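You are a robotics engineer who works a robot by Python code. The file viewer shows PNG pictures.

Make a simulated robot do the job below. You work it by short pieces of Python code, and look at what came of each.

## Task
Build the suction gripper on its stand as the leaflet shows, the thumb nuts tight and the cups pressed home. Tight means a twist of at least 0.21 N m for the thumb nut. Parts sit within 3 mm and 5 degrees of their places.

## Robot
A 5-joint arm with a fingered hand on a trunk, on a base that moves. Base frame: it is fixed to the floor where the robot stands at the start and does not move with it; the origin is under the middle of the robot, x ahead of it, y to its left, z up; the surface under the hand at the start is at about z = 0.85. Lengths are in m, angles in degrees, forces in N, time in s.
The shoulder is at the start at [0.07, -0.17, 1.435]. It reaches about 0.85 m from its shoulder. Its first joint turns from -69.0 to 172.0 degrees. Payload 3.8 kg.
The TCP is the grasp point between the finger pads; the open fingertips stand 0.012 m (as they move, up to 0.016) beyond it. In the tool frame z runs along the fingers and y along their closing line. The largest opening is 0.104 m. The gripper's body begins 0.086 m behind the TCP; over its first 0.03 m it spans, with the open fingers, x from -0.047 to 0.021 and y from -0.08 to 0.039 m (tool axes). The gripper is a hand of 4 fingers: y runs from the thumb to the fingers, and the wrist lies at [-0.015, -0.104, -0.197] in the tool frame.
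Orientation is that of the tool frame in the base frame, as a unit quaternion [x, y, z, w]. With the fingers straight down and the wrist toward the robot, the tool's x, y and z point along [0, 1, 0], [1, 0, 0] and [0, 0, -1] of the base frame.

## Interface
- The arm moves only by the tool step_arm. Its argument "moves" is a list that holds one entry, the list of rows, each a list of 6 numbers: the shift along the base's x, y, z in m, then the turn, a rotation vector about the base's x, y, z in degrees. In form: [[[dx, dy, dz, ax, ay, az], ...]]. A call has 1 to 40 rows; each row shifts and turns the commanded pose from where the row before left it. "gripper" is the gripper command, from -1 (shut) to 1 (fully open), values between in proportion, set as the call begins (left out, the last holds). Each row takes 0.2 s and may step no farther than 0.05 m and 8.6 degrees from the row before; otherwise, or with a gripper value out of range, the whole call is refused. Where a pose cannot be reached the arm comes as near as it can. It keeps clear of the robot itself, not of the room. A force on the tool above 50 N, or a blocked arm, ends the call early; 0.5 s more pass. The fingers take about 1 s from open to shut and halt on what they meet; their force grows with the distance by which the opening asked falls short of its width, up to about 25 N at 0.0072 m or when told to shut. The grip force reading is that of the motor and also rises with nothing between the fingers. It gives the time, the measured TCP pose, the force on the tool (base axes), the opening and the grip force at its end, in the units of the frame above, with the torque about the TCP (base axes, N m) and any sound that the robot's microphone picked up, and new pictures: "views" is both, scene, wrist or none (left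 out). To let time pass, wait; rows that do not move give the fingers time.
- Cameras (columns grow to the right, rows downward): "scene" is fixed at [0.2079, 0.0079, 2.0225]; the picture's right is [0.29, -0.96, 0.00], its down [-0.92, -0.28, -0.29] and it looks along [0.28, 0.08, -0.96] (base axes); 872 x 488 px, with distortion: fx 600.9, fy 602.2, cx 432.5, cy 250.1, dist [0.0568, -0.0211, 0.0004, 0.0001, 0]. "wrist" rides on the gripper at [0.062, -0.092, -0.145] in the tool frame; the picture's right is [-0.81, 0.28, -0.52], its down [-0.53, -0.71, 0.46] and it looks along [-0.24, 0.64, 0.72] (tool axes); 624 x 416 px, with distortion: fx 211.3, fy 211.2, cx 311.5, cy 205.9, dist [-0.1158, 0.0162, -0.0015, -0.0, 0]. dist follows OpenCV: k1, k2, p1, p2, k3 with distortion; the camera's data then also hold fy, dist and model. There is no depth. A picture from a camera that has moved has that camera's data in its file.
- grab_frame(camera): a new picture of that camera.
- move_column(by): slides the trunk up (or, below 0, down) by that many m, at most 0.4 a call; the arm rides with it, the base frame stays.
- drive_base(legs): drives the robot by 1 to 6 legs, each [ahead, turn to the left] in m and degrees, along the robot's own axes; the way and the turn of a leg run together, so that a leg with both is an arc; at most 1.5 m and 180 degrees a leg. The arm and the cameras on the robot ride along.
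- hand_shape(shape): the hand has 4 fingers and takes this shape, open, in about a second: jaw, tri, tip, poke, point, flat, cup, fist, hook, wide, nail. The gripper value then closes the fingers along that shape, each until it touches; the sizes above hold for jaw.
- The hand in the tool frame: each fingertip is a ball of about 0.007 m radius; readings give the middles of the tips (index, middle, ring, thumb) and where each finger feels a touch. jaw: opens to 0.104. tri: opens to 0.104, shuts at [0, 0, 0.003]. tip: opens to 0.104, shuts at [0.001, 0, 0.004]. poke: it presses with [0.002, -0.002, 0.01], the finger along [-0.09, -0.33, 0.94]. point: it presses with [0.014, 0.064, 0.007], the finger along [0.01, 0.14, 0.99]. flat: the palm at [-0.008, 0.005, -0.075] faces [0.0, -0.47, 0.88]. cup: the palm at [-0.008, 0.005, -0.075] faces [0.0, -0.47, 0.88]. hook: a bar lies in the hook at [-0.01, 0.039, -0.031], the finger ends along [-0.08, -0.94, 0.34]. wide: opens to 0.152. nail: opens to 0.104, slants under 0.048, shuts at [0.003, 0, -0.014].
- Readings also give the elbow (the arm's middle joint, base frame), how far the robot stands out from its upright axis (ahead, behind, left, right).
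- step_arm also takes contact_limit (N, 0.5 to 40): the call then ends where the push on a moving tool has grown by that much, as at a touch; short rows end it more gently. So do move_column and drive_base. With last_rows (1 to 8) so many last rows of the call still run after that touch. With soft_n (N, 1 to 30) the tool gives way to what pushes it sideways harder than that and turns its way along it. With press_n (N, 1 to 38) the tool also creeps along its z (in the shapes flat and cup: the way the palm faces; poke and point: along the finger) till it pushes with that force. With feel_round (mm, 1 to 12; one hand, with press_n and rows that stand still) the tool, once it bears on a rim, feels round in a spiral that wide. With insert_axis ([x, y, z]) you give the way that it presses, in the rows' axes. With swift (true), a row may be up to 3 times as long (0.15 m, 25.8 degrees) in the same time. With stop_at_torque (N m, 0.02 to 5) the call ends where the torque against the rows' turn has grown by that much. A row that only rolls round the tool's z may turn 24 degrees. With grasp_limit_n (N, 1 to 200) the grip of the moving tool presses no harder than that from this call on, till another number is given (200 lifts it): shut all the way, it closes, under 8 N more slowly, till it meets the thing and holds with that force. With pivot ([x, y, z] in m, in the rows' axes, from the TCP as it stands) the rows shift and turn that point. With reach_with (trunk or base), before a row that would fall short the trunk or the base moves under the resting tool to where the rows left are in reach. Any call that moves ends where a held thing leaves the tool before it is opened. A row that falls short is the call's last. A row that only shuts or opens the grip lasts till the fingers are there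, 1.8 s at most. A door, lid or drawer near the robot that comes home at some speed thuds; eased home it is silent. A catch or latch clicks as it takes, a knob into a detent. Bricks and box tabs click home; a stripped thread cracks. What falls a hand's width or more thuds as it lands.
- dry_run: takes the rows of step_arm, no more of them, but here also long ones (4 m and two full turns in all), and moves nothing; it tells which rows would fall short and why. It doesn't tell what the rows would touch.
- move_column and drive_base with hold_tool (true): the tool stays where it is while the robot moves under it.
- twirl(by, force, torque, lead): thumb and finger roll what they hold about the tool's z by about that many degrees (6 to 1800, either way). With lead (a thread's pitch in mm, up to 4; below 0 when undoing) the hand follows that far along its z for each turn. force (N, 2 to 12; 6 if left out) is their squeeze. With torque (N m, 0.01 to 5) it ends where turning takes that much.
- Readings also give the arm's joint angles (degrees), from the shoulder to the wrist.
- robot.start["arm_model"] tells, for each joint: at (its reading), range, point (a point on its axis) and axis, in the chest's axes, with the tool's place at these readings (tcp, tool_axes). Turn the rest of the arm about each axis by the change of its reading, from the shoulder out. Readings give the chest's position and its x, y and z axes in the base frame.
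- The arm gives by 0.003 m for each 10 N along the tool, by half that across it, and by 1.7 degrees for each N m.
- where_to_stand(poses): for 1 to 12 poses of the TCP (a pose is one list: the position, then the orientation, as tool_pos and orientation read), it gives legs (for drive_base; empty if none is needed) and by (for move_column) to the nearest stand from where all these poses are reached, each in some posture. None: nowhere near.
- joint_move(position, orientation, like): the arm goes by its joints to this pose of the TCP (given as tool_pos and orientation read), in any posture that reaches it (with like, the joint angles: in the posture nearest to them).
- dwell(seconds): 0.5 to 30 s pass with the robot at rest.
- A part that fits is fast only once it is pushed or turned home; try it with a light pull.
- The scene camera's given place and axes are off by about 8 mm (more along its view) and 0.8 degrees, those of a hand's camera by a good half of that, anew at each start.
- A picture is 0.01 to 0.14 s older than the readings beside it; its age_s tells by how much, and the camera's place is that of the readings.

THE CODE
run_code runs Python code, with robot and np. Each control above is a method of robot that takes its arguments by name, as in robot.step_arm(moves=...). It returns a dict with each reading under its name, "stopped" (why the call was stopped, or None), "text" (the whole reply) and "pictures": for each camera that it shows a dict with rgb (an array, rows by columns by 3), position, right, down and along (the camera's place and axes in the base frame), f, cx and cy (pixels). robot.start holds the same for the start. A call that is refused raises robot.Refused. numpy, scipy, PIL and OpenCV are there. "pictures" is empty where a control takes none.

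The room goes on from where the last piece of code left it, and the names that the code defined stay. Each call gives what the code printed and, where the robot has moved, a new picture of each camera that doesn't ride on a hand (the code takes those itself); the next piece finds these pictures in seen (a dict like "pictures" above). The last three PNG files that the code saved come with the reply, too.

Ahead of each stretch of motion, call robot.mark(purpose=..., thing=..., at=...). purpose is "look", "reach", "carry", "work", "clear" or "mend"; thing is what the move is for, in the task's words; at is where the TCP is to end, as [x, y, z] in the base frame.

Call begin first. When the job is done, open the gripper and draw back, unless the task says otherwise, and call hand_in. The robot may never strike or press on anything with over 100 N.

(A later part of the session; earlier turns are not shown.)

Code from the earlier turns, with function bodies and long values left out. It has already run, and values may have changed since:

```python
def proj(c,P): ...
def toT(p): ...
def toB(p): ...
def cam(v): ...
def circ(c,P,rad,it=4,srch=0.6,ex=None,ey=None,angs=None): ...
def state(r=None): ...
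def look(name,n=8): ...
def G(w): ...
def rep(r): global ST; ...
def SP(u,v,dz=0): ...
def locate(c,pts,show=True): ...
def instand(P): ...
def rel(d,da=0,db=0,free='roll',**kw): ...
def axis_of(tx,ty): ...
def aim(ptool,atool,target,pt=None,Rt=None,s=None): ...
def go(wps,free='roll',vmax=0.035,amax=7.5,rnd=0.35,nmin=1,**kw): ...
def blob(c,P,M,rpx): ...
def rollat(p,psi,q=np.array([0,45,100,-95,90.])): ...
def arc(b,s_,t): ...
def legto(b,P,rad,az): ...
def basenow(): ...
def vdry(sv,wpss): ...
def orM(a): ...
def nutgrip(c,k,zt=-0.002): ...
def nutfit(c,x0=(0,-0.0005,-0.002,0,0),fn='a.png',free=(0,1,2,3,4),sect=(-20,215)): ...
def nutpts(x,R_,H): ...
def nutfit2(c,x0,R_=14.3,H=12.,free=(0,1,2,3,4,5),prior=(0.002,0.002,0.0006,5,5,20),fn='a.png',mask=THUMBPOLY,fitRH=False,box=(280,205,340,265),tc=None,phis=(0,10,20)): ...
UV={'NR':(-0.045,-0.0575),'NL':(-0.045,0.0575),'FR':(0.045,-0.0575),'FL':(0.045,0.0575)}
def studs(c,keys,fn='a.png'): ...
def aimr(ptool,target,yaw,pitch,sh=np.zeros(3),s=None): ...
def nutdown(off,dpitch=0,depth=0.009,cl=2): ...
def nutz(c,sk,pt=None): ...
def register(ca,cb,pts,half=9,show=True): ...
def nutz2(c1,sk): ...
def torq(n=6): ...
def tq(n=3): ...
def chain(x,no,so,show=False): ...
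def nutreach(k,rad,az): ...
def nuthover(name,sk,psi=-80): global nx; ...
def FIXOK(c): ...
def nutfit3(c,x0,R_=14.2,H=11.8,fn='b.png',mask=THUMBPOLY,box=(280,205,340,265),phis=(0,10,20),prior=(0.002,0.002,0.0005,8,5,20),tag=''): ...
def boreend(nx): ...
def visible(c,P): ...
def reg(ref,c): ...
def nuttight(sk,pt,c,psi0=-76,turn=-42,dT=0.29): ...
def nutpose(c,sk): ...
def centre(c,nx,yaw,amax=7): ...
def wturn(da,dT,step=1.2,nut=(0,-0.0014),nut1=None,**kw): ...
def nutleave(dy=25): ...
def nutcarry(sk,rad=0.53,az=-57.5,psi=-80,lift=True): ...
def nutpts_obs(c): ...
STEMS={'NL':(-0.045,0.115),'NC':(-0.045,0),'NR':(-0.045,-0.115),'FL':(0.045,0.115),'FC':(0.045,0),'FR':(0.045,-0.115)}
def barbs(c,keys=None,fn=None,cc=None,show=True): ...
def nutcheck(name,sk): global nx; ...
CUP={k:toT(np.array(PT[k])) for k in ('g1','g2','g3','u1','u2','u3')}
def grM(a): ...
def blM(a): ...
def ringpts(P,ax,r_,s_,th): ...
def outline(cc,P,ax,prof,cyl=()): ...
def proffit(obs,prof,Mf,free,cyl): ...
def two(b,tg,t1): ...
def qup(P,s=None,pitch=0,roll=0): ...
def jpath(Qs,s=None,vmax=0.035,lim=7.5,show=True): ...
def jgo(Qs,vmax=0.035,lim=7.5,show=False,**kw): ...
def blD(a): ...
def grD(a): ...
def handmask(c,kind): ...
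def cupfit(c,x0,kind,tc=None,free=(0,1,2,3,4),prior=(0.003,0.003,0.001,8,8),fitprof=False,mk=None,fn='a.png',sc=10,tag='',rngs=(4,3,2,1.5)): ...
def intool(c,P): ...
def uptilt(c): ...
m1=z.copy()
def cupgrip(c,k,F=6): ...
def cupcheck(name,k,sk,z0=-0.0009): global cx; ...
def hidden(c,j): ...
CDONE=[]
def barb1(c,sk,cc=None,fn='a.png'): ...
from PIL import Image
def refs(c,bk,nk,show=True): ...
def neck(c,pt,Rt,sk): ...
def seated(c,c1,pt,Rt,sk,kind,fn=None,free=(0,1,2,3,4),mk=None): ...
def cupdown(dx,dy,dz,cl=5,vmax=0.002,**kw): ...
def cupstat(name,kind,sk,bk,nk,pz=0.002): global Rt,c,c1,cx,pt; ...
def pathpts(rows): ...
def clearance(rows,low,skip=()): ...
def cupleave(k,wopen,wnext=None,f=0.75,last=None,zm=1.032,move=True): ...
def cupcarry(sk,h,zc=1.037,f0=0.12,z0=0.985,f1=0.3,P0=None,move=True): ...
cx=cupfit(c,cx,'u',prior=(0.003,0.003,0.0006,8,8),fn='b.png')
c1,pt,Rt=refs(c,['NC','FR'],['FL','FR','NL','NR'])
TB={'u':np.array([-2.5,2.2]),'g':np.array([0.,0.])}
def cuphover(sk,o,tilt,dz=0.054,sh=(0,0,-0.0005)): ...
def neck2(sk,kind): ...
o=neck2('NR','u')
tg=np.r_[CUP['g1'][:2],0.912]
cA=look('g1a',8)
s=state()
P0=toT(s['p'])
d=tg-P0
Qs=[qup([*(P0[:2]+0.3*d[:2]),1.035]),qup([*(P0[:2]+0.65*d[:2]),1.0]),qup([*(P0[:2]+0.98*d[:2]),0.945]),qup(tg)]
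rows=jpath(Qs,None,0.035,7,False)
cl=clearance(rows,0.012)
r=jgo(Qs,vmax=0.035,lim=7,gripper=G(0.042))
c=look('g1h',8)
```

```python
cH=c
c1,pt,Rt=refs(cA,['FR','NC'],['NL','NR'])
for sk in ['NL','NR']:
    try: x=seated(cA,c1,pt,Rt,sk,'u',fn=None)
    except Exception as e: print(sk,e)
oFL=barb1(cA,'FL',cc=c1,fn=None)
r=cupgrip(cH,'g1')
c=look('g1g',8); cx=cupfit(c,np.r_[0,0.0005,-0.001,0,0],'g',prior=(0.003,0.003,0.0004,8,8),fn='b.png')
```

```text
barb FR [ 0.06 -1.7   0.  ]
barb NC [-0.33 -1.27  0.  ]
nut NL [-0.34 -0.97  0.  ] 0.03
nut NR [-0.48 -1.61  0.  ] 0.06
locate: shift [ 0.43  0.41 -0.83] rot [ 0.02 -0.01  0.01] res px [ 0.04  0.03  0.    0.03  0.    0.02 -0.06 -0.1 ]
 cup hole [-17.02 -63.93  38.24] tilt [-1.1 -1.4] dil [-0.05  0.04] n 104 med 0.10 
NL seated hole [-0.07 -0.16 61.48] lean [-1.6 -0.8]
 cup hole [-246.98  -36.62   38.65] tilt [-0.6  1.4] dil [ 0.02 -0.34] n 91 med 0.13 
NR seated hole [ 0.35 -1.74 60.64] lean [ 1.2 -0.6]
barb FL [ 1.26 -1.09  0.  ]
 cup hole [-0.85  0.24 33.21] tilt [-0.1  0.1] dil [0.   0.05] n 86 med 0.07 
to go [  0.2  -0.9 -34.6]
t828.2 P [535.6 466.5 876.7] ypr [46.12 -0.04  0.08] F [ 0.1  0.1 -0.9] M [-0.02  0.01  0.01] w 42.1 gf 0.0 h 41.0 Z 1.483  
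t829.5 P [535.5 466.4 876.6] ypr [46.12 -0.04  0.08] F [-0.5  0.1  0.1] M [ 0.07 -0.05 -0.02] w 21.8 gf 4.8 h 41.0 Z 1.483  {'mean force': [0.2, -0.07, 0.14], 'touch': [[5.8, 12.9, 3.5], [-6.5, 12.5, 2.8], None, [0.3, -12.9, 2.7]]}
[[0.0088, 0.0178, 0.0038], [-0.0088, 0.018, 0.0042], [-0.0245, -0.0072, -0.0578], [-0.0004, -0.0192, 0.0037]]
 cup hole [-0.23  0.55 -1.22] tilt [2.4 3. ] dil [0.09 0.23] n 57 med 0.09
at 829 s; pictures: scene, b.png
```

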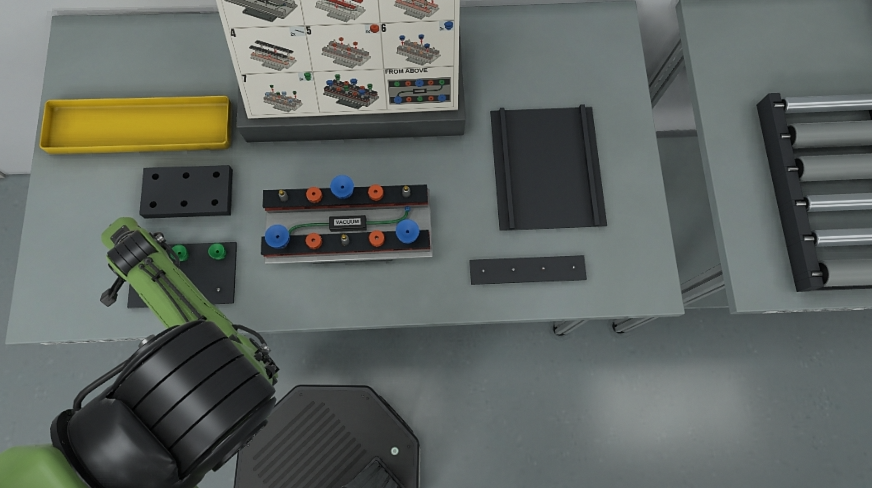

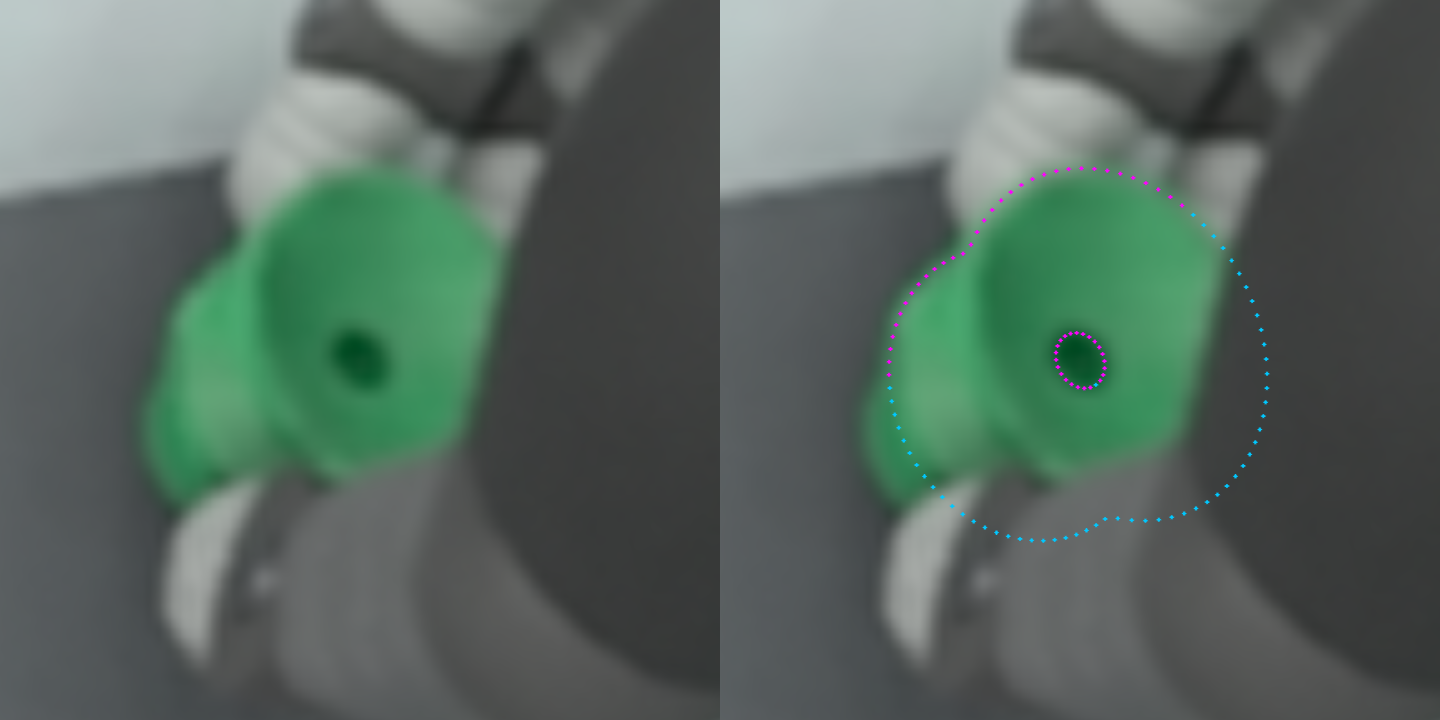

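```python
cG=c; cxG=cx.copy()
robot.mark(purpose='carry',thing='green cup',at=[float(t) for t in toB(SP(*STEMS['FL'],0.057))])
cupcarry('FL',None,f0=0.15,z0=0.96,f1=0.5,move=False)
r=rel([0,0,22],free='yaw',vmax=0.011); assert r['gripper_width']>0.016
r=cupcarry('FL',None,zc=1.035,f0=0.15,z0=0.96,f1=0.5)
c=look('g1c',8); cx=cupfit(c,cx,'g',prior=(0.003,0.003,0.0004,8,8),fn='b.png')
Image.fromarray(c['rgb'].astype(np.uint8)).resize((1248,832),Image.LANCZOS).save('c.png')
```

```text
{'FL': 32.7} [0.611 0.18  1.037] [[3.0, 0.0, 95.0, -61.0, 1.0], [-2.0, 15.0, 117.0, -80.0, 25.0], [-7.0, 26.0, 118.0, -82.0, 45.0], [-11.0, 35.0, 116.0, -88.0, 68.0]]
t830.8 P [534.7 466.  898.6] ypr [46.2  -0.01 -0.03] F [0.4 1.  0.3] M [0.02 0.05 0.  ] w 21.3 gf 5.5 h 41.0 Z 1.483  {'touch': [[5.4, 13.4, 4.0], [-6.3, 13.2, 3.7], None, [1.1, -14.1, 2.6]]}
{'FL': 30.7} [0.611 0.18  1.035] [[3.0, 1.0, 95.0, -61.0, 1.0], [-2.0, 15.0, 116.0, -80.0, 25.0], [-7.0, 26.0, 118.0, -82.0, 45.0], [-11.0, 35.0, 116.0, -87.0, 68.0]]
t834.8 P [ 612.2  179.7 1036.2] ypr [-14.39  -0.17  -0.07] F [-0.1  0.1 -1. ] M [-0.01  0.01  0.01] w 21.4 gf 5.9 h 41.0 Z 1.484  {'touch': [[5.2, 12.2, 3.5], [-5.7, 12.4, 3.0], None, [1.0, -14.5, 1.8]]}
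 cup hole [-0.33  0.42 -1.03] tilt [-1.3  3.8] dil [-0.11  0.09] n 59 med 0.09 
at 835 s; pictures: scene, b.png, c.png
```

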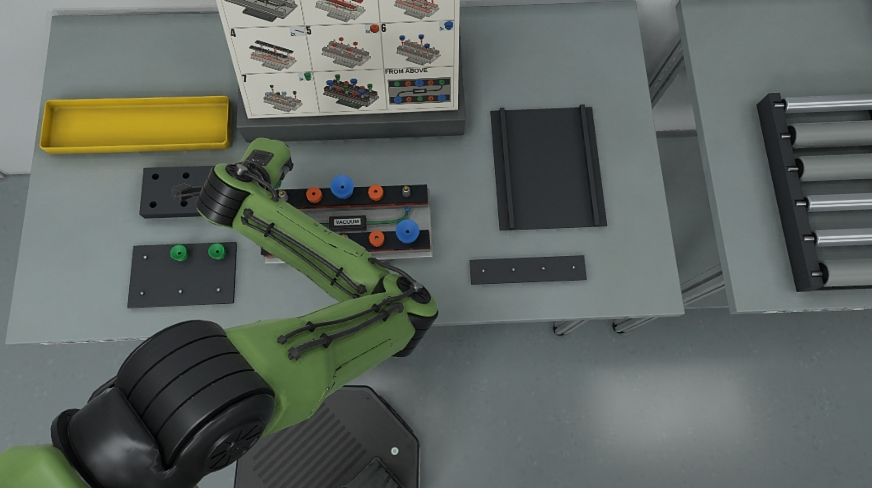

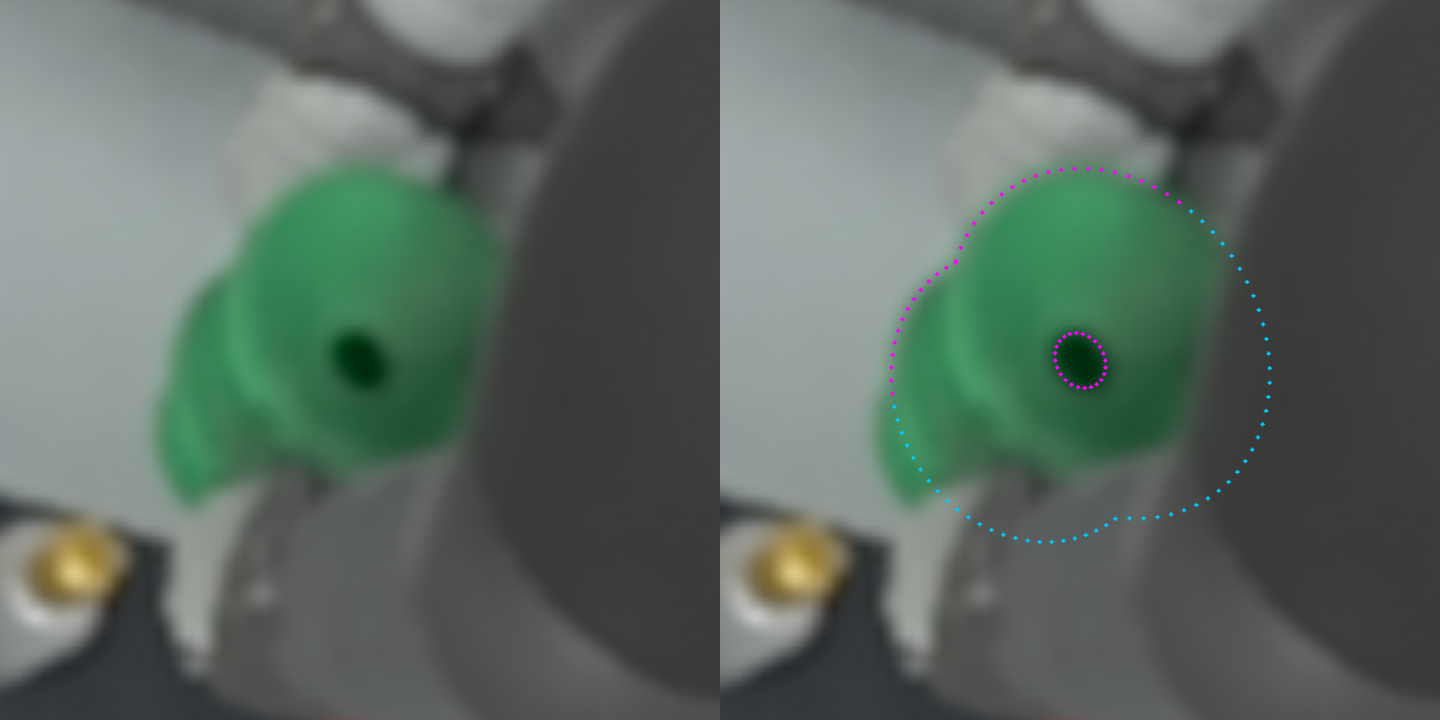

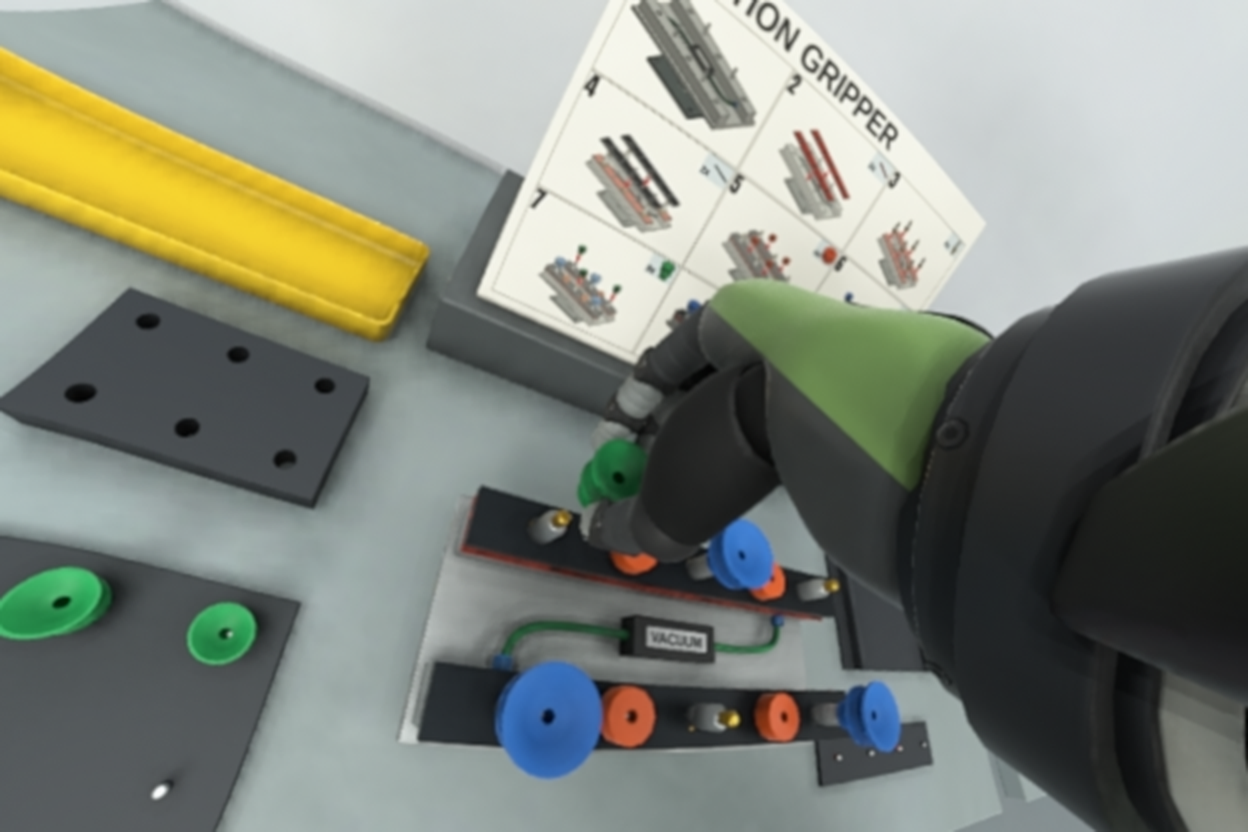

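```python
Z0=np.zeros((416,624),np.uint8)
def benchof(c,k,mk):
    x=cupfit(c,np.r_[intool(c,CUP[k]),uptilt(c)],k[0],free=(0,1),mk=mk,fn=None); return toT(c['tp']+c['tR']@x[:3])
a1=benchof(cH,'g1',m1); a2=benchof(cH,'g2',Z0); b2=benchof(cG,'g2',Z0)
print(a1,a2,b2)
pin=a1+(b2-a2); pin[2]=a1[2]-0.0215
nk=intool(cG,pin); ax=axis_of(*cxG[3:5]); est=cxG[:3]+ax*0.0215
print('true neck in tool',nk*1e3,'est',est*1e3,'hole est',cxG[:3]*1e3)
c1,pt,Rt=refs(c,['FR','NC'],['NL','NR']); neck(c,pt,Rt,'FL'); oFL=barb1(c,'FL',cc=c1,fn='a.png')
```

```text
cup hole [-0.85  0.24 33.21] tilt [-0.1  0.1] dil [0.   0.05] n 86 med 0.07 
 cup hole [-50.54 -52.62  33.05] tilt [-0.1  0.1] dil [0.11 0.11] n 102 med 0.10 
 cup hole [-49.38 -51.78  -1.75] tilt [0. 0.] dil [0.02 0.3 ] n 104 med 0.10 
[0.5345 0.4669 0.8782] [0.5339 0.3943 0.8784] [0.5351 0.3949 0.8784]
true neck in tool [ 0.5107  0.9067 19.865 ] est [ 0.6805  1.6722 20.2284] hole est [-0.2276  0.5529 -1.2233]
barb FR [-0.13 -1.21  0.  ]
barb NC [-0.36 -1.1   0.  ]
nut NL [-0.5  -0.69  0.  ] 0.04
nut NR [-0.4  -0.92  0.  ] 0.05
locate: shift [ 0.4   0.35 -0.53] rot [ 0.01 -0.01 -0.01] res px [-0.    0.01 -0.12  0.06  0.03 -0.07  0.06  0.  ]
neck end [ 2.68 -0.83 34.26] hole [  1.39   0.05 104.91] lean [ 3.4 -2.4] | by read pose: neck [ 2.27 -1.19 34.79]
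barb FL [ 1.14 -1.59  0.  ]
at 835 s; pictures: a.png
```

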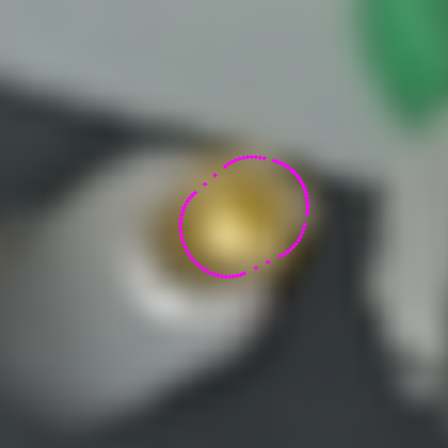

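```python
TB['g']=np.array([0.45,2.0])
r=cuphover('FL',(0.0011,-0.0006),(-1.6,1.7),dz=0.0535,sh=(0.0002,0.0001,-0.0005))
cx[2]=-0.0012
cupstat('g1v','g','FL',['FR','NC'],['NL','NR'],pz=0.0003); o=neck2('FL','g')
```

```text
[0.6118 0.1794 1.0062 1.5993 1.7   ]
t836.6 P [ 611.3  181.4 1006.1] ypr [-16.56   1.43   1.99] F [-0.9 -0.3 -0.4] M [0.03 0.01 0.03] w 21.4 gf 6.1 h 41.0 Z 1.484  {'touch': [[6.3, 12.0, 2.9], [-6.4, 12.8, 3.0], None, [1.1, -14.5, 2.7]]}
 cup hole [-0.31  0.36 -1.16] tilt [-1.   1.3] dil [-0.04  0.21] n 56 med 0.09 
barb FR [0. 0. 0.]
barb NC [-0.28 -0.61  0.  ]
nut NL [-0.21 -0.17  0.  ] 0.02
nut NR [-0.24 -0.59  0.  ] 0.08
locate: shift [ 0.2  -0.11 -0.43] rot [-0.01 -0.03 -0.02] res px [ 0.21  0.03 -0.15 -0.05  0.06  0.04 -0.05 -0.02]
neck end [0.45 1.46 4.41] hole [ 0.64  1.23 75.11] lean [-0.5  0.6] | by read pose: neck [0.24 1.57 4.84]
corrected neck [-0.32  1.51  4.44] lean [-2.5  0.8]
at 837 s; pictures: scene, b.png
```

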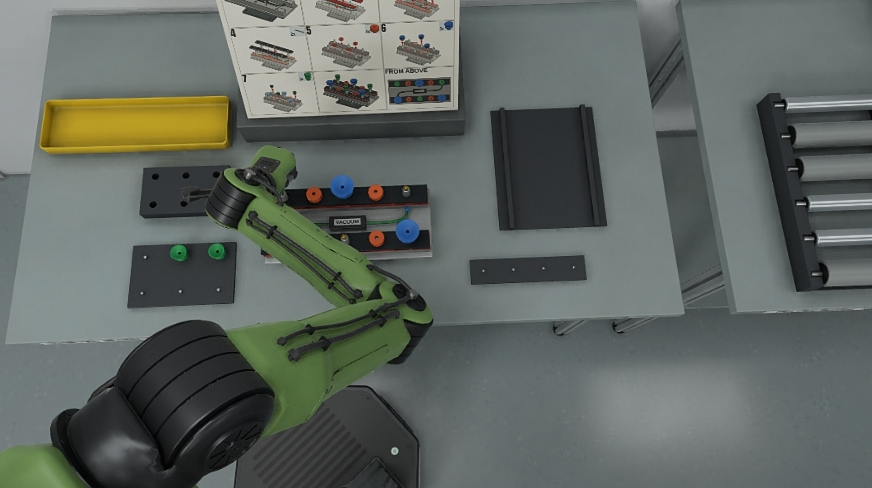

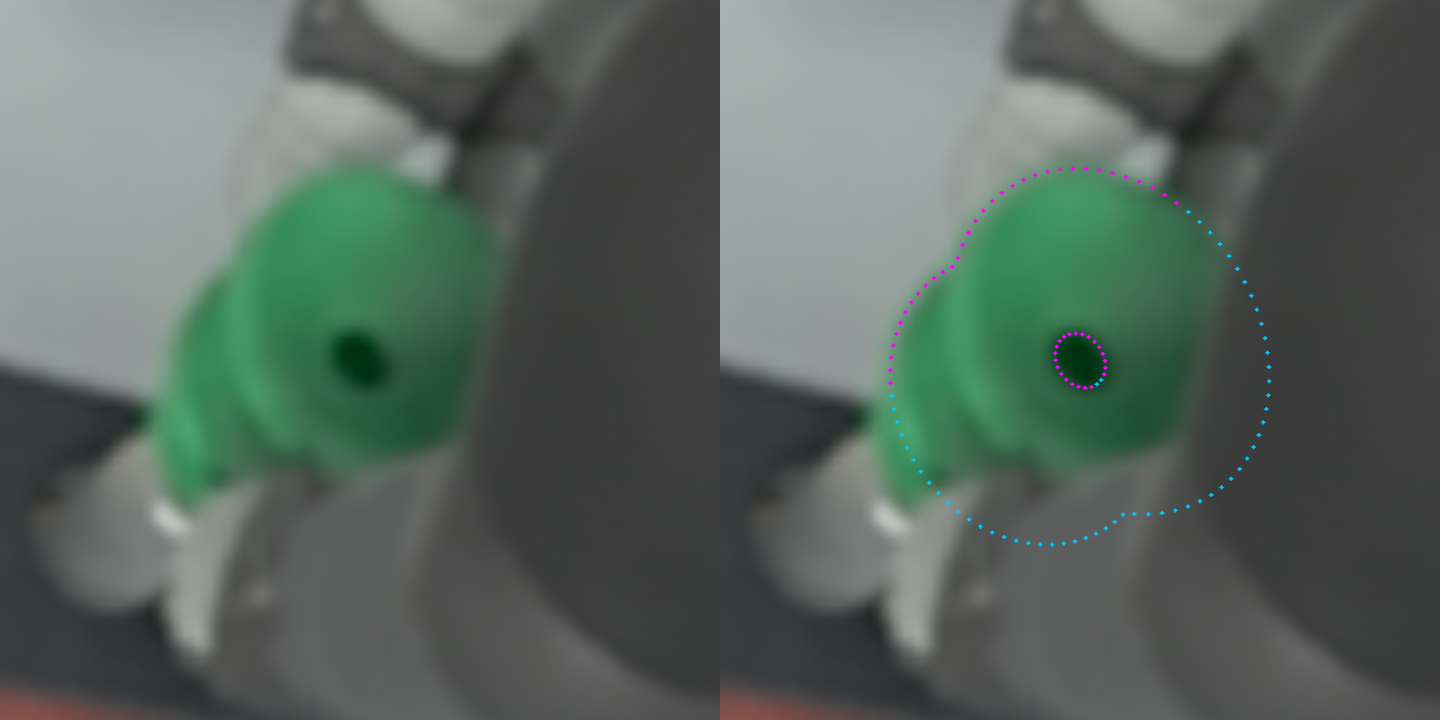

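```python
r=cupdown(0.8,-1.9,-9.0)
cupstat('g1d','g','FL',['FR','NC'],['NL','NR']); o=neck2('FL','g')
if not r['stopped'] and o[2]<-2.2 and np.hypot(o[0]-1.1,o[1]+0.6)<1.6:
    robot.mark(purpose='work',thing='green cup',at=[float(t) for t in toB(SP(*STEMS['FL'],0.057))])
    r=cupdown(0,0,-10.5,cl=13,vmax=0.0013,gripper=-1,grasp_limit_n=9)
    cupstat('g1e','g','FL',['FR','NC'],['NL','NR'])
```

```text
t838.3 P [612.5 178.4 998.5] ypr [-15.69   1.67   1.93] F [-0.2 -0.3 -0.4] M [-0.01  0.01  0.01] w 22.4 gf 5.4 h 41.0 Z 1.484  {'touch': [[6.9, 12.5, 2.7], [-5.6, 12.3, 3.1], None, [0.0, -14.3, 1.6]]}
 cup hole [-0.2   1.11 -1.05] tilt [-1.6  1.3] dil [-0.01  0.17] n 58 med 0.08 
barb FR [0. 0. 0.]
barb NC [-0.11 -2.23  0.  ]
nut NL [-0.05 -1.48  0.  ] 0.05
nut NR [-0.27 -2.56  0.  ] 0.14
locate: shift [-0.03  0.88 -0.94] rot [ 0.01 -0.04  0.02] res px [ 0.97 -0.03 -0.17  0.02  0.09  0.07 -0.18 -0.1 ]
neck end [ 2.2  -0.93 -3.69] hole [ 2.41 -1.03 67.01] lean [-0.6  0.3] | by read pose: neck [ 2.22 -1.82 -2.76]
corrected neck [ 1.43 -0.9  -3.67] lean [-2.6  0.4]
t840.5 P [612.8 178.1 990.2] ypr [-13.56   1.72   1.71] F [-1.6 -1.1  5. ] M [-0.   -0.03  0.  ] w 17.3 gf 8.6 h 41.0 Z 1.484  {'touch': [[7.4, 10.3, 2.7], [-7.9, 10.6, 3.4], None, [-0.1, -12.8, 2.4]], 'heard': 'snap'}
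 cup hole [-0.56  0.67 -2.66] tilt [-2.7  4.8] dil [0.01 0.12] n 55 med 0.09 
barb FR [0. 0. 0.]
barb NC [ 0.38 -1.84  0.  ]
nut NL [ 0.22 -1.58  0.  ] 0.06
nut NR [ 0.23 -1.89  0.  ] 0.08
locate: shift [-0.26  1.48 -0.14] rot [-0.02 -0.04 -0.01] res px [ 0.59 -0.08 -0.1   0.13  0.04 -0.03 -0.11 -0.03]
neck end [ 2.81 -1.52 -9.89] hole [ 1.74 -0.89 60.78] lean [ 2.9 -1.7] | by read pose: neck [ 3.07 -2.99 -9.74]
at 841 s; pictures: scene, b.png
```

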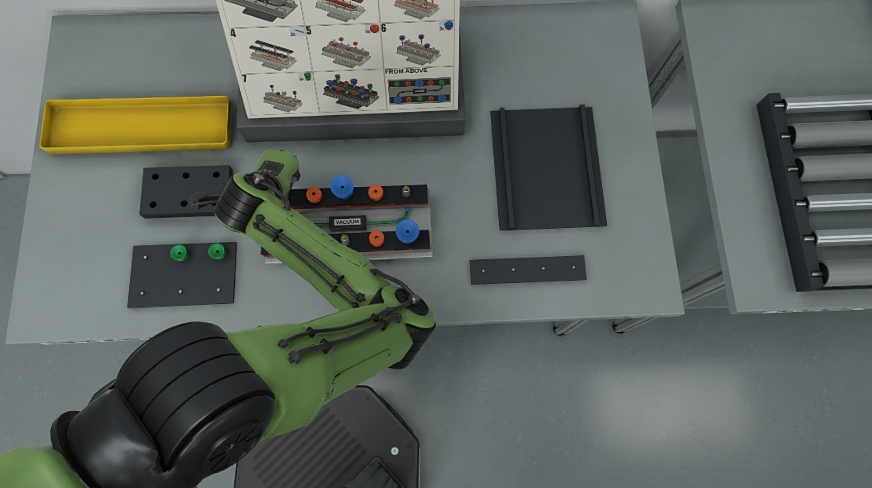

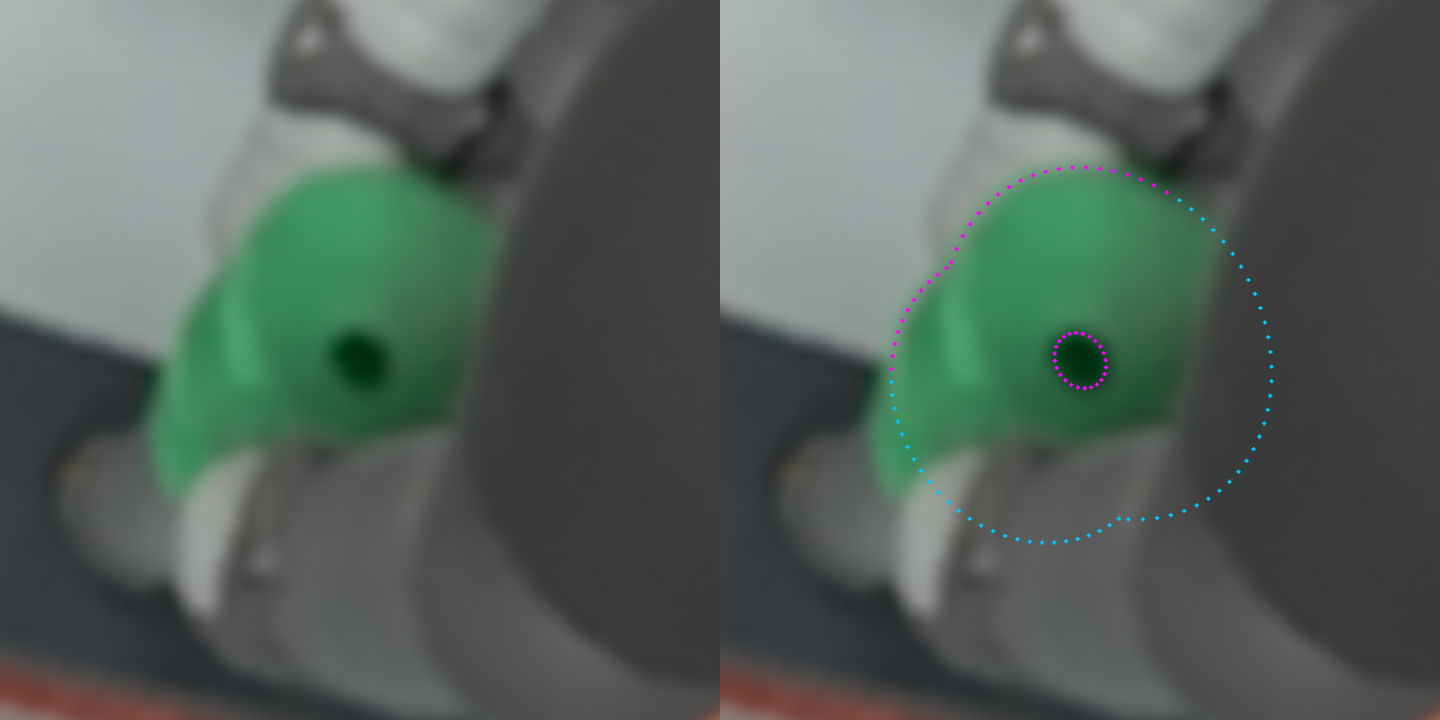

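```python
CDONE.append('FL')
def refs(c,bk,nk,show=True):
    cc=cam(c); pts=[]
    for sk in bk:
        o=barb1(c,sk,fn=None); P0=SP(*STEMS[sk],0.045)
        if np.abs(o).max()>2e-5: pts.append((P0,proj(cc,toB(SP(STEMS[sk][0]+o[0],STEMS[sk][1]+o[1],0.045)))))
    for k in nk:
        P0=SP(*UV[k],0.03405); P,r_,e=circ(cc,toB(P0),0.003,srch=0.6); print('nut',k,((instand(P)-[*UV[k],0.03405])*1e3).round(2),round(e,2))
        if e<0.2: pts.append((P0,proj(cc,P)))
    return locate(c,pts)
def cupleave2(k,wopen,last):
    s=state(); P0=toT(s['p']); tg=np.r_[CUP[k][:2],0.912]
    Qs=lambda P0:[qup(P0+[0,0,0.04]),qup([*(P0[:2]+0.35*(tg-P0)[:2]),1.028]),qup([*(P0[:2]+0.7*(tg-P0)[:2]),0.995]),qup([*(P0[:2]+0.99*(tg-P0)[:2]),0.945]),qup(tg)]
    cl=clearance(jpath(Qs(P0),None,0.035,7,False),0.012,skip=[last]); print(cl); assert min(list(cl.values())+[99])>8
    robot.mark(purpose='clear',thing='green cup',at=[float(t) for t in toB(P0)])
    r=rep(robot.step_arm(moves=[[[0]*6]],gripper=G(wopen)))
    s=state(); P0=toT(s['p'])
    robot.mark(purpose='reach',thing='green cup',at=[float(t) for t in toB(tg)])
    r=jgo(Qs(P0),vmax=0.035,lim=7); assert not r['stopped']; return r
r=cupleave2('g2',0.042,'FL')
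c=look('g2h',8)
x=cupfit(c,np.r_[intool(c,CUP['g2']),uptilt(c)],'g',free=(0,1),mk=m1,fn='b.png')
```

```text
{}
t843.6 P [613.2 178.3 990.6] ypr [-13.63   1.61   1.74] F [-1.2 -0.6 -0.2] M [ 0.01 -0.    0.03] w 42.4 gf 0.1 h 41.0 Z 1.484  {'mean force': [-0.66, -0.1, 0.13]}
t846.5 P [533.2 394.7 908.4] ypr [38.62  0.07  0.05] F [-0.2 -0.   0.8] M [-0.01 -0.01  0.02] w 42.5 gf 0.1 h 41.0 Z 1.484  
 cup hole [-0.99  1.19 30.03] tilt [-0.  0.] dil [0.02 0.17] n 87 med 0.07
at 846 s; pictures: scene, b.png
```

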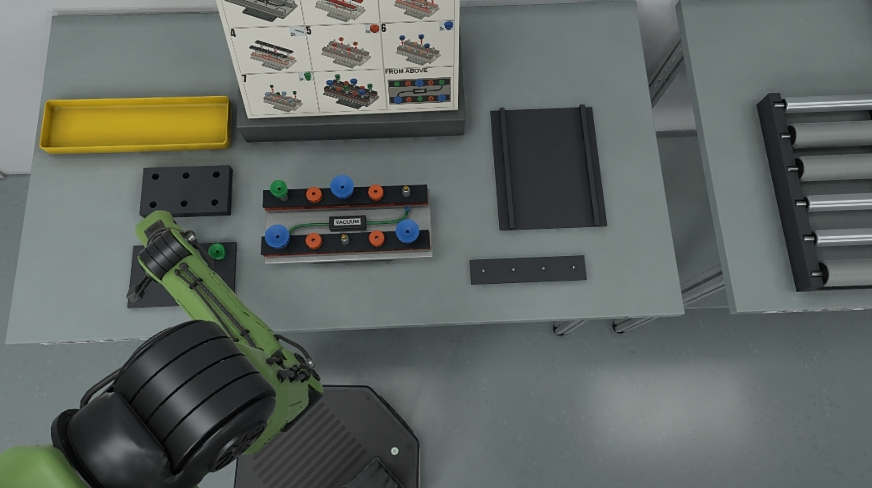

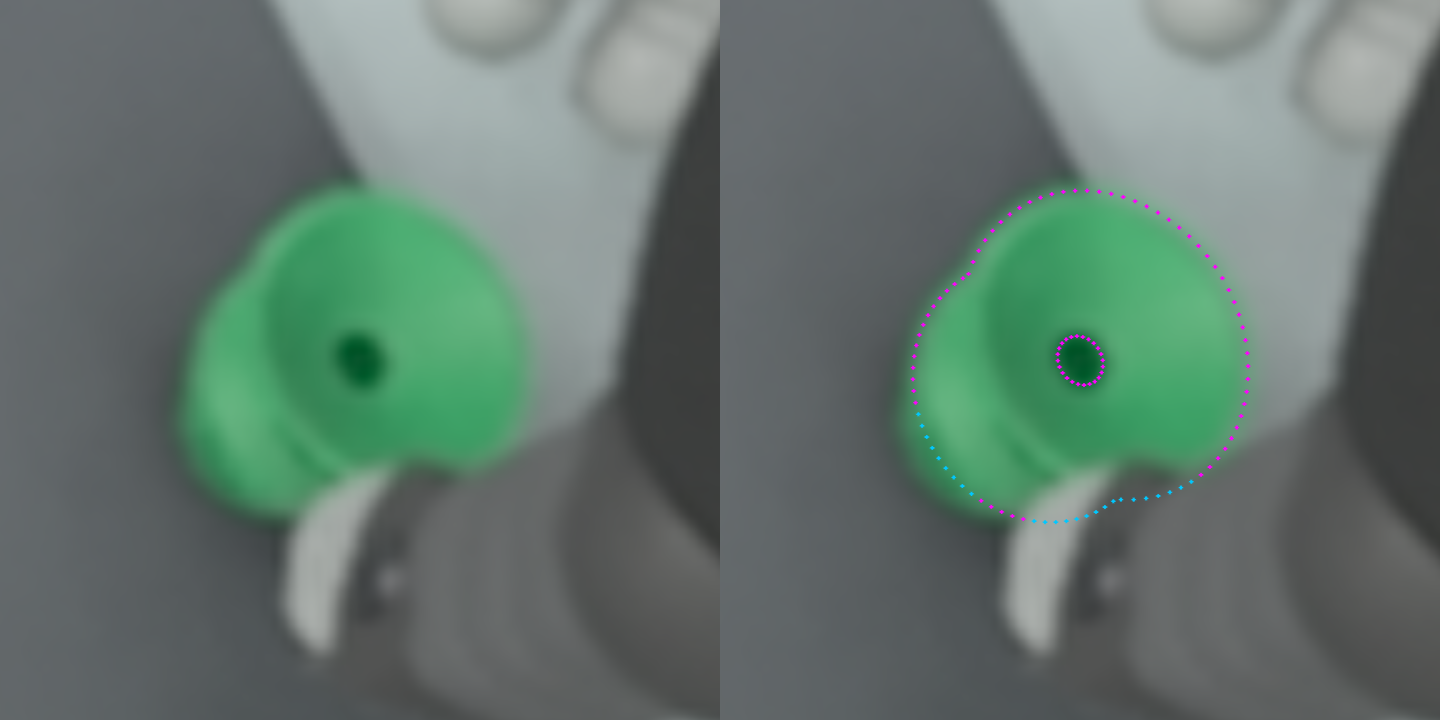

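```python
cupcarry('NC',26,f0=0.12,z0=0.97,f1=0.5,move=False)
r=cupgrip(c,'g2')
c=look('g2g',8); cx=cupfit(c,np.r_[0,0.0005,-0.0012,0,0],'g',prior=(0.003,0.003,0.0003,8,8),fn='a.png')
assert 0.017<r['gripper_width']<0.026 and np.abs(cx[3:5]).max()<7
robot.mark(purpose='carry',thing='green cup',at=[float(t) for t in toB(SP(*STEMS['NC'],0.057))])
r=rel([0,0,22],free='yaw',vmax=0.011); assert r['gripper_width']>0.016
r=cupcarry('NC',26,f0=0.12,z0=0.97,f1=0.5)
c=look('g2c',8); cx=cupfit(c,cx,'g',prior=(0.003,0.003,0.0003,8,8),fn='b.png')
Image.fromarray(c['rgb'].astype(np.uint8)).resize((1248,832),Image.LANCZOS).save('c.png')
```

```text
{'NL': 15.0, 'FL': 15.0} [0.542 0.19  1.037] [[-4.0, 5.0, 105.0, -64.0, 8.0], [-10.0, 17.0, 124.0, -80.0, 29.0], [-16.0, 26.0, 127.0, -80.0, 44.0], [-23.0, 35.0, 128.0, -80.0, 60.0]]
 cup hole [-0.99  1.19 30.03] tilt [-0.  0.] dil [0.02 0.17] n 87 med 0.07 
to go [  1.   -0.5 -31.4]
t848.2 P [534.4 395.6 877.2] ypr [38.64 -0.03  0.03] F [-0.2 -1.1 -0.3] M [-0.   -0.01 -0.02] w 42.5 gf 0.0 h 41.0 Z 1.484  
t849.9 P [534.1 395.2 877. ] ypr [38.64 -0.03  0.08] F [ 0.2 -0.3  0.3] M [-0.01  0.   -0.04] w 24.7 gf 4.4 h 41.0 Z 1.484  {'mean force': [-0.07, 0.11, -0.01], 'touch': [[6.9, 12.8, 2.4], [-5.1, 12.6, 3.1], None, [0.9, -12.9, 1.8]]}
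[[0.0085, 0.0185, 0.0045], [-0.0093, 0.0176, 0.0031], [-0.0251, -0.0076, -0.0607], [-0.0004, -0.0192, 0.0019]]
 cup hole [-0.11  1.42 -1.1 ] tilt [0.4 1. ] dil [-0.02  0.27] n 59 med 0.08 
t851.3 P [534.9 395.7 899.4] ypr [38.49 -0.08 -0.09] F [ 0.3 -0.1  1. ] M [-0.02  0.01  0.01] w 22.5 gf 5.9 h 41.0 Z 1.483  {'touch': [[7.5, 12.6, 2.3], [-6.1, 13.6, 2.3], None, [-1.3, -13.2, 2.3]]}
{'NL': 15.0, 'FL': 15.0} [0.542 0.19  1.037] [[-4.0, 5.0, 105.0, -64.0, 8.0], [-10.0, 17.0, 124.0, -80.0, 29.0], [-16.0, 26.0, 127.0, -80.0, 44.0], [-23.0, 35.0, 128.0, -80.0, 61.0]]
t854.0 P [ 542.2  188.2 1037.3] ypr [ 1.24  0.28 -0.06] F [ 0.6 -0.   0.6] M [-0.01  0.03  0.  ] w 22.5 gf 5.9 h 41.0 Z 1.484  {'touch': [[7.3, 12.7, 3.3], [-6.5, 12.9, 2.9], None, [0.1, -13.2, 1.6]]}
t855.5 P [ 520.3   65.5 1036.9] ypr [-13.75   0.26  -0.01] F [ 0.  -0.5 -0.1] M [0.01 0.02 0.04] w 22.5 gf 5.6 h 26.0 Z 1.484  {'touch': [[6.8, 13.2, 3.2], [-5.8, 12.8, 2.4], None, [-0.2, -12.7, 2.3]]}
 cup hole [-0.29  1.4  -0.95] tilt [-2.1  4.4] dil [-0.08  0.08] n 57 med 0.09
at 855 s; pictures: scene, a.png, b.png, c.png
```

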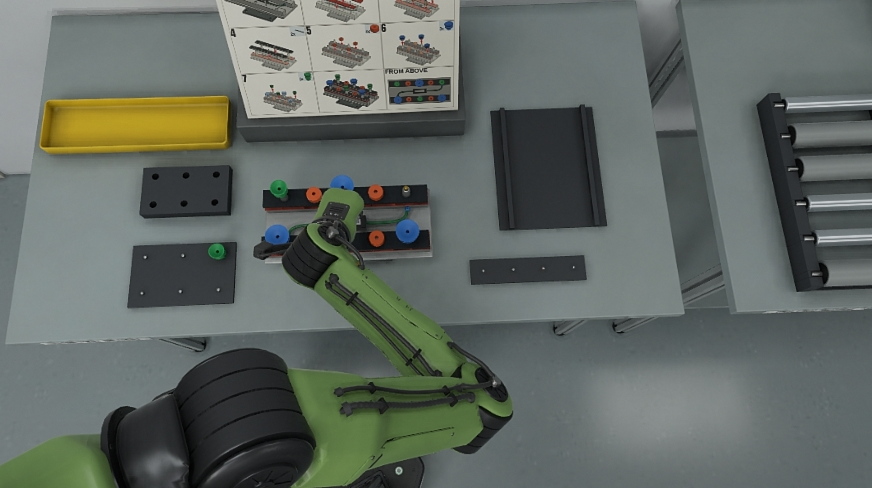

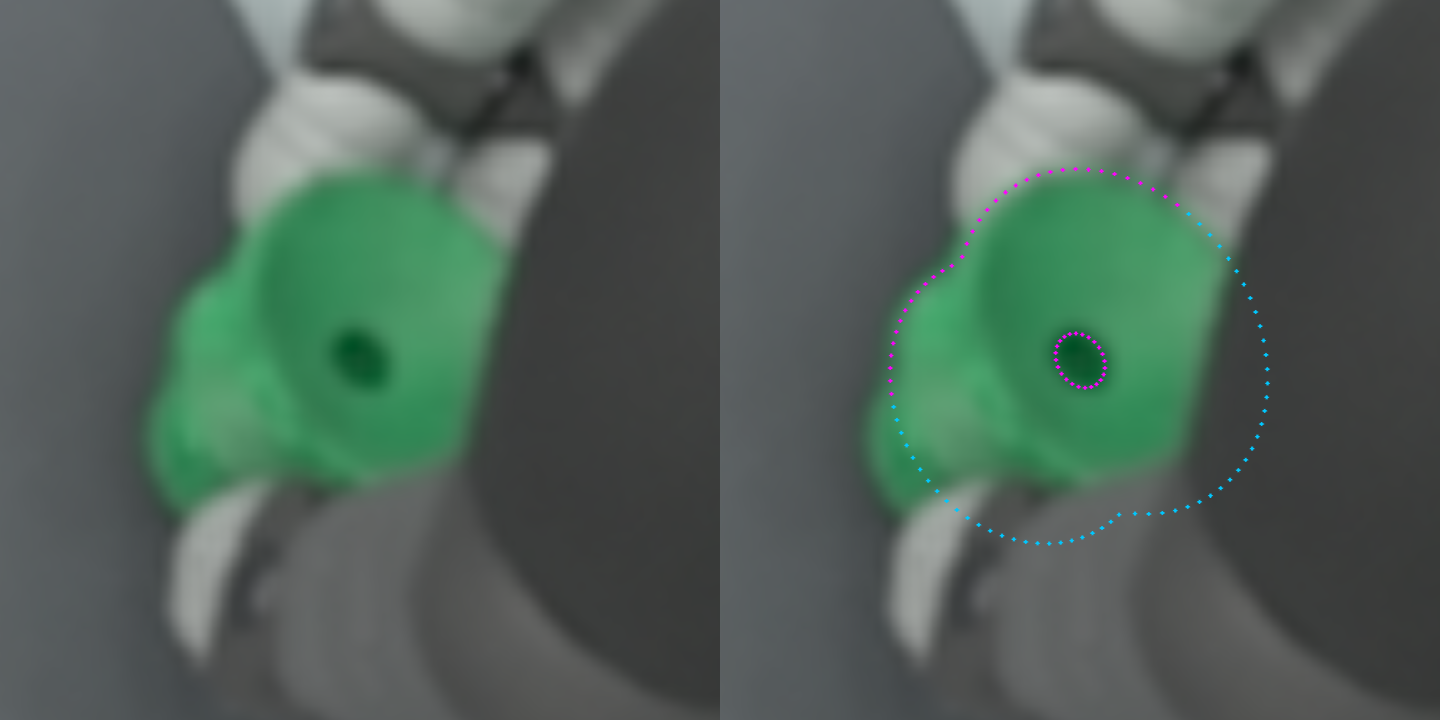

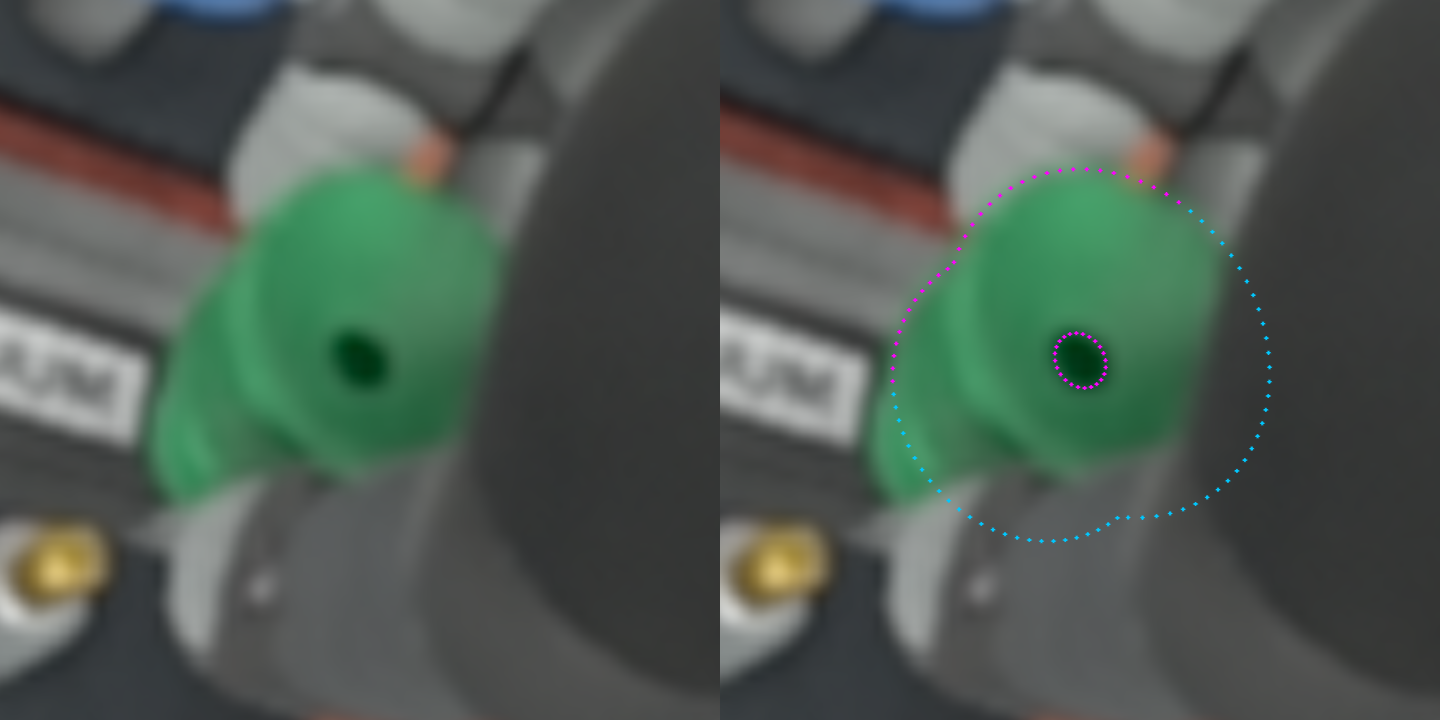

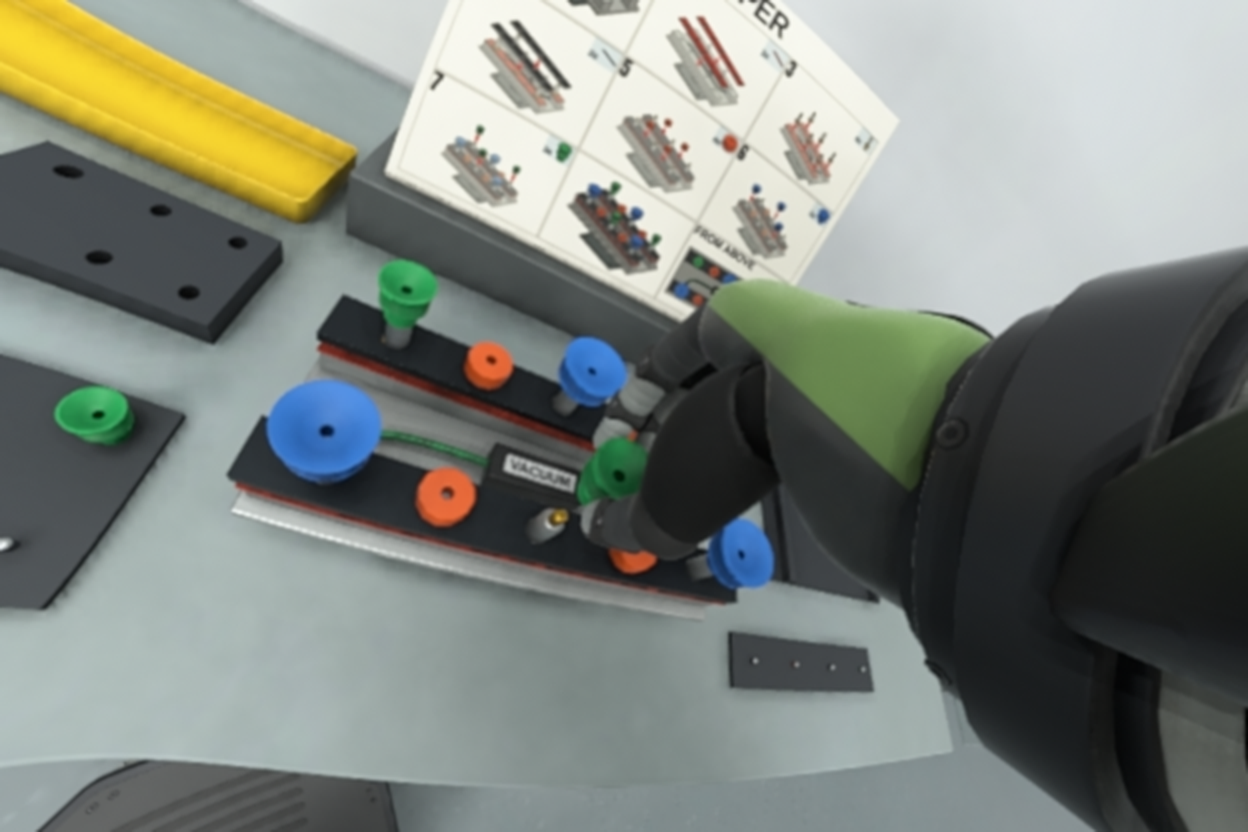

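```python
c1,pt,Rt=refs(c,[],['FL','NL']); neck(c,pt,Rt,'NC'); oNC=barb1(c,'NC',cc=c1,fn=None)
for sk,kd in [('FL','g'),('NL','u')]: x=seated(c,c1,pt,Rt,sk,kd,fn='a.png' if kd=='g' else None)
r=cuphover('NC',(0.0,0.0),(-0.9,1.2),dz=0.0535,sh=(0,0,-0.0005))
cx[2]=-0.0011
cupstat('g2v','g','NC',[],['FL','NL'],pz=0.0003); o=neck2('NC','g')
```

```text
nut FL [0.37 0.74 0.  ] 0.06
nut NL [-0.11  0.53  0.  ] 0.07
locate: shift [ 0.32 -0.65 -0.75] rot [-0.01  0.01 -0.03] res px [ 0.06  0.09 -0.04 -0.06]
neck end [ 2.86 -2.58 34.82] hole [  1.42  -1.51 105.44] lean [ 3.8 -2.9] | by read pose: neck [ 2.54 -1.94 35.57]
barb NC [ 0.88 -0.79  0.  ]
 cup hole [133.21  61.99  43.3 ] tilt [1.9 4.1] dil [-0.23 -0.08] n 101 med 0.10 
FL seated hole [ 1.24 -0.42 61.77] lean [4.5 1.1]
 cup hole [112.64 -26.86  43.51] tilt [-0.4  1.2] dil [0.01 0.12] n 100 med 0.07 
NL seated hole [ 0.04  0.08 61.45] lean [ 1.2 -0.5]
[0.519  0.0659 1.0063 0.8998 1.2   ]
t857.4 P [ 519.    66.1 1005.8] ypr [-12.49   0.82   1.31] F [ 0.5 -1.1 -0.1] M [-0.02 -0.    0.03] w 22.5 gf 5.7 h 26.0 Z 1.484  {'touch': [[7.0, 12.7, 3.1], [-5.9, 13.2, 3.2], None, [-0.1, -13.2, 1.9]]}
 cup hole [-0.31  1.39 -0.99] tilt [-1.5  3.7] dil [-0.08  0.09] n 58 med 0.10 
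nut FL [0.27 1.04 0.  ] 0.06
nut NL [0.12 0.82 0.  ] 0.05
locate: shift [-0.06 -0.88 -0.23] rot [-0.01  0.   -0.03] res px [ 0.08  0.05 -0.05 -0.03]
neck end [ 0.76 -1.37  4.15] hole [-0.08 -0.94 74.83] lean [ 2.2 -1.2] | by read pose: neck [ 0.81 -0.48  4.39]
corrected neck [-0.01 -1.38  4.14] lean [ 0.2 -1.2]
at 857 s; pictures: scene, a.png, b.png
```

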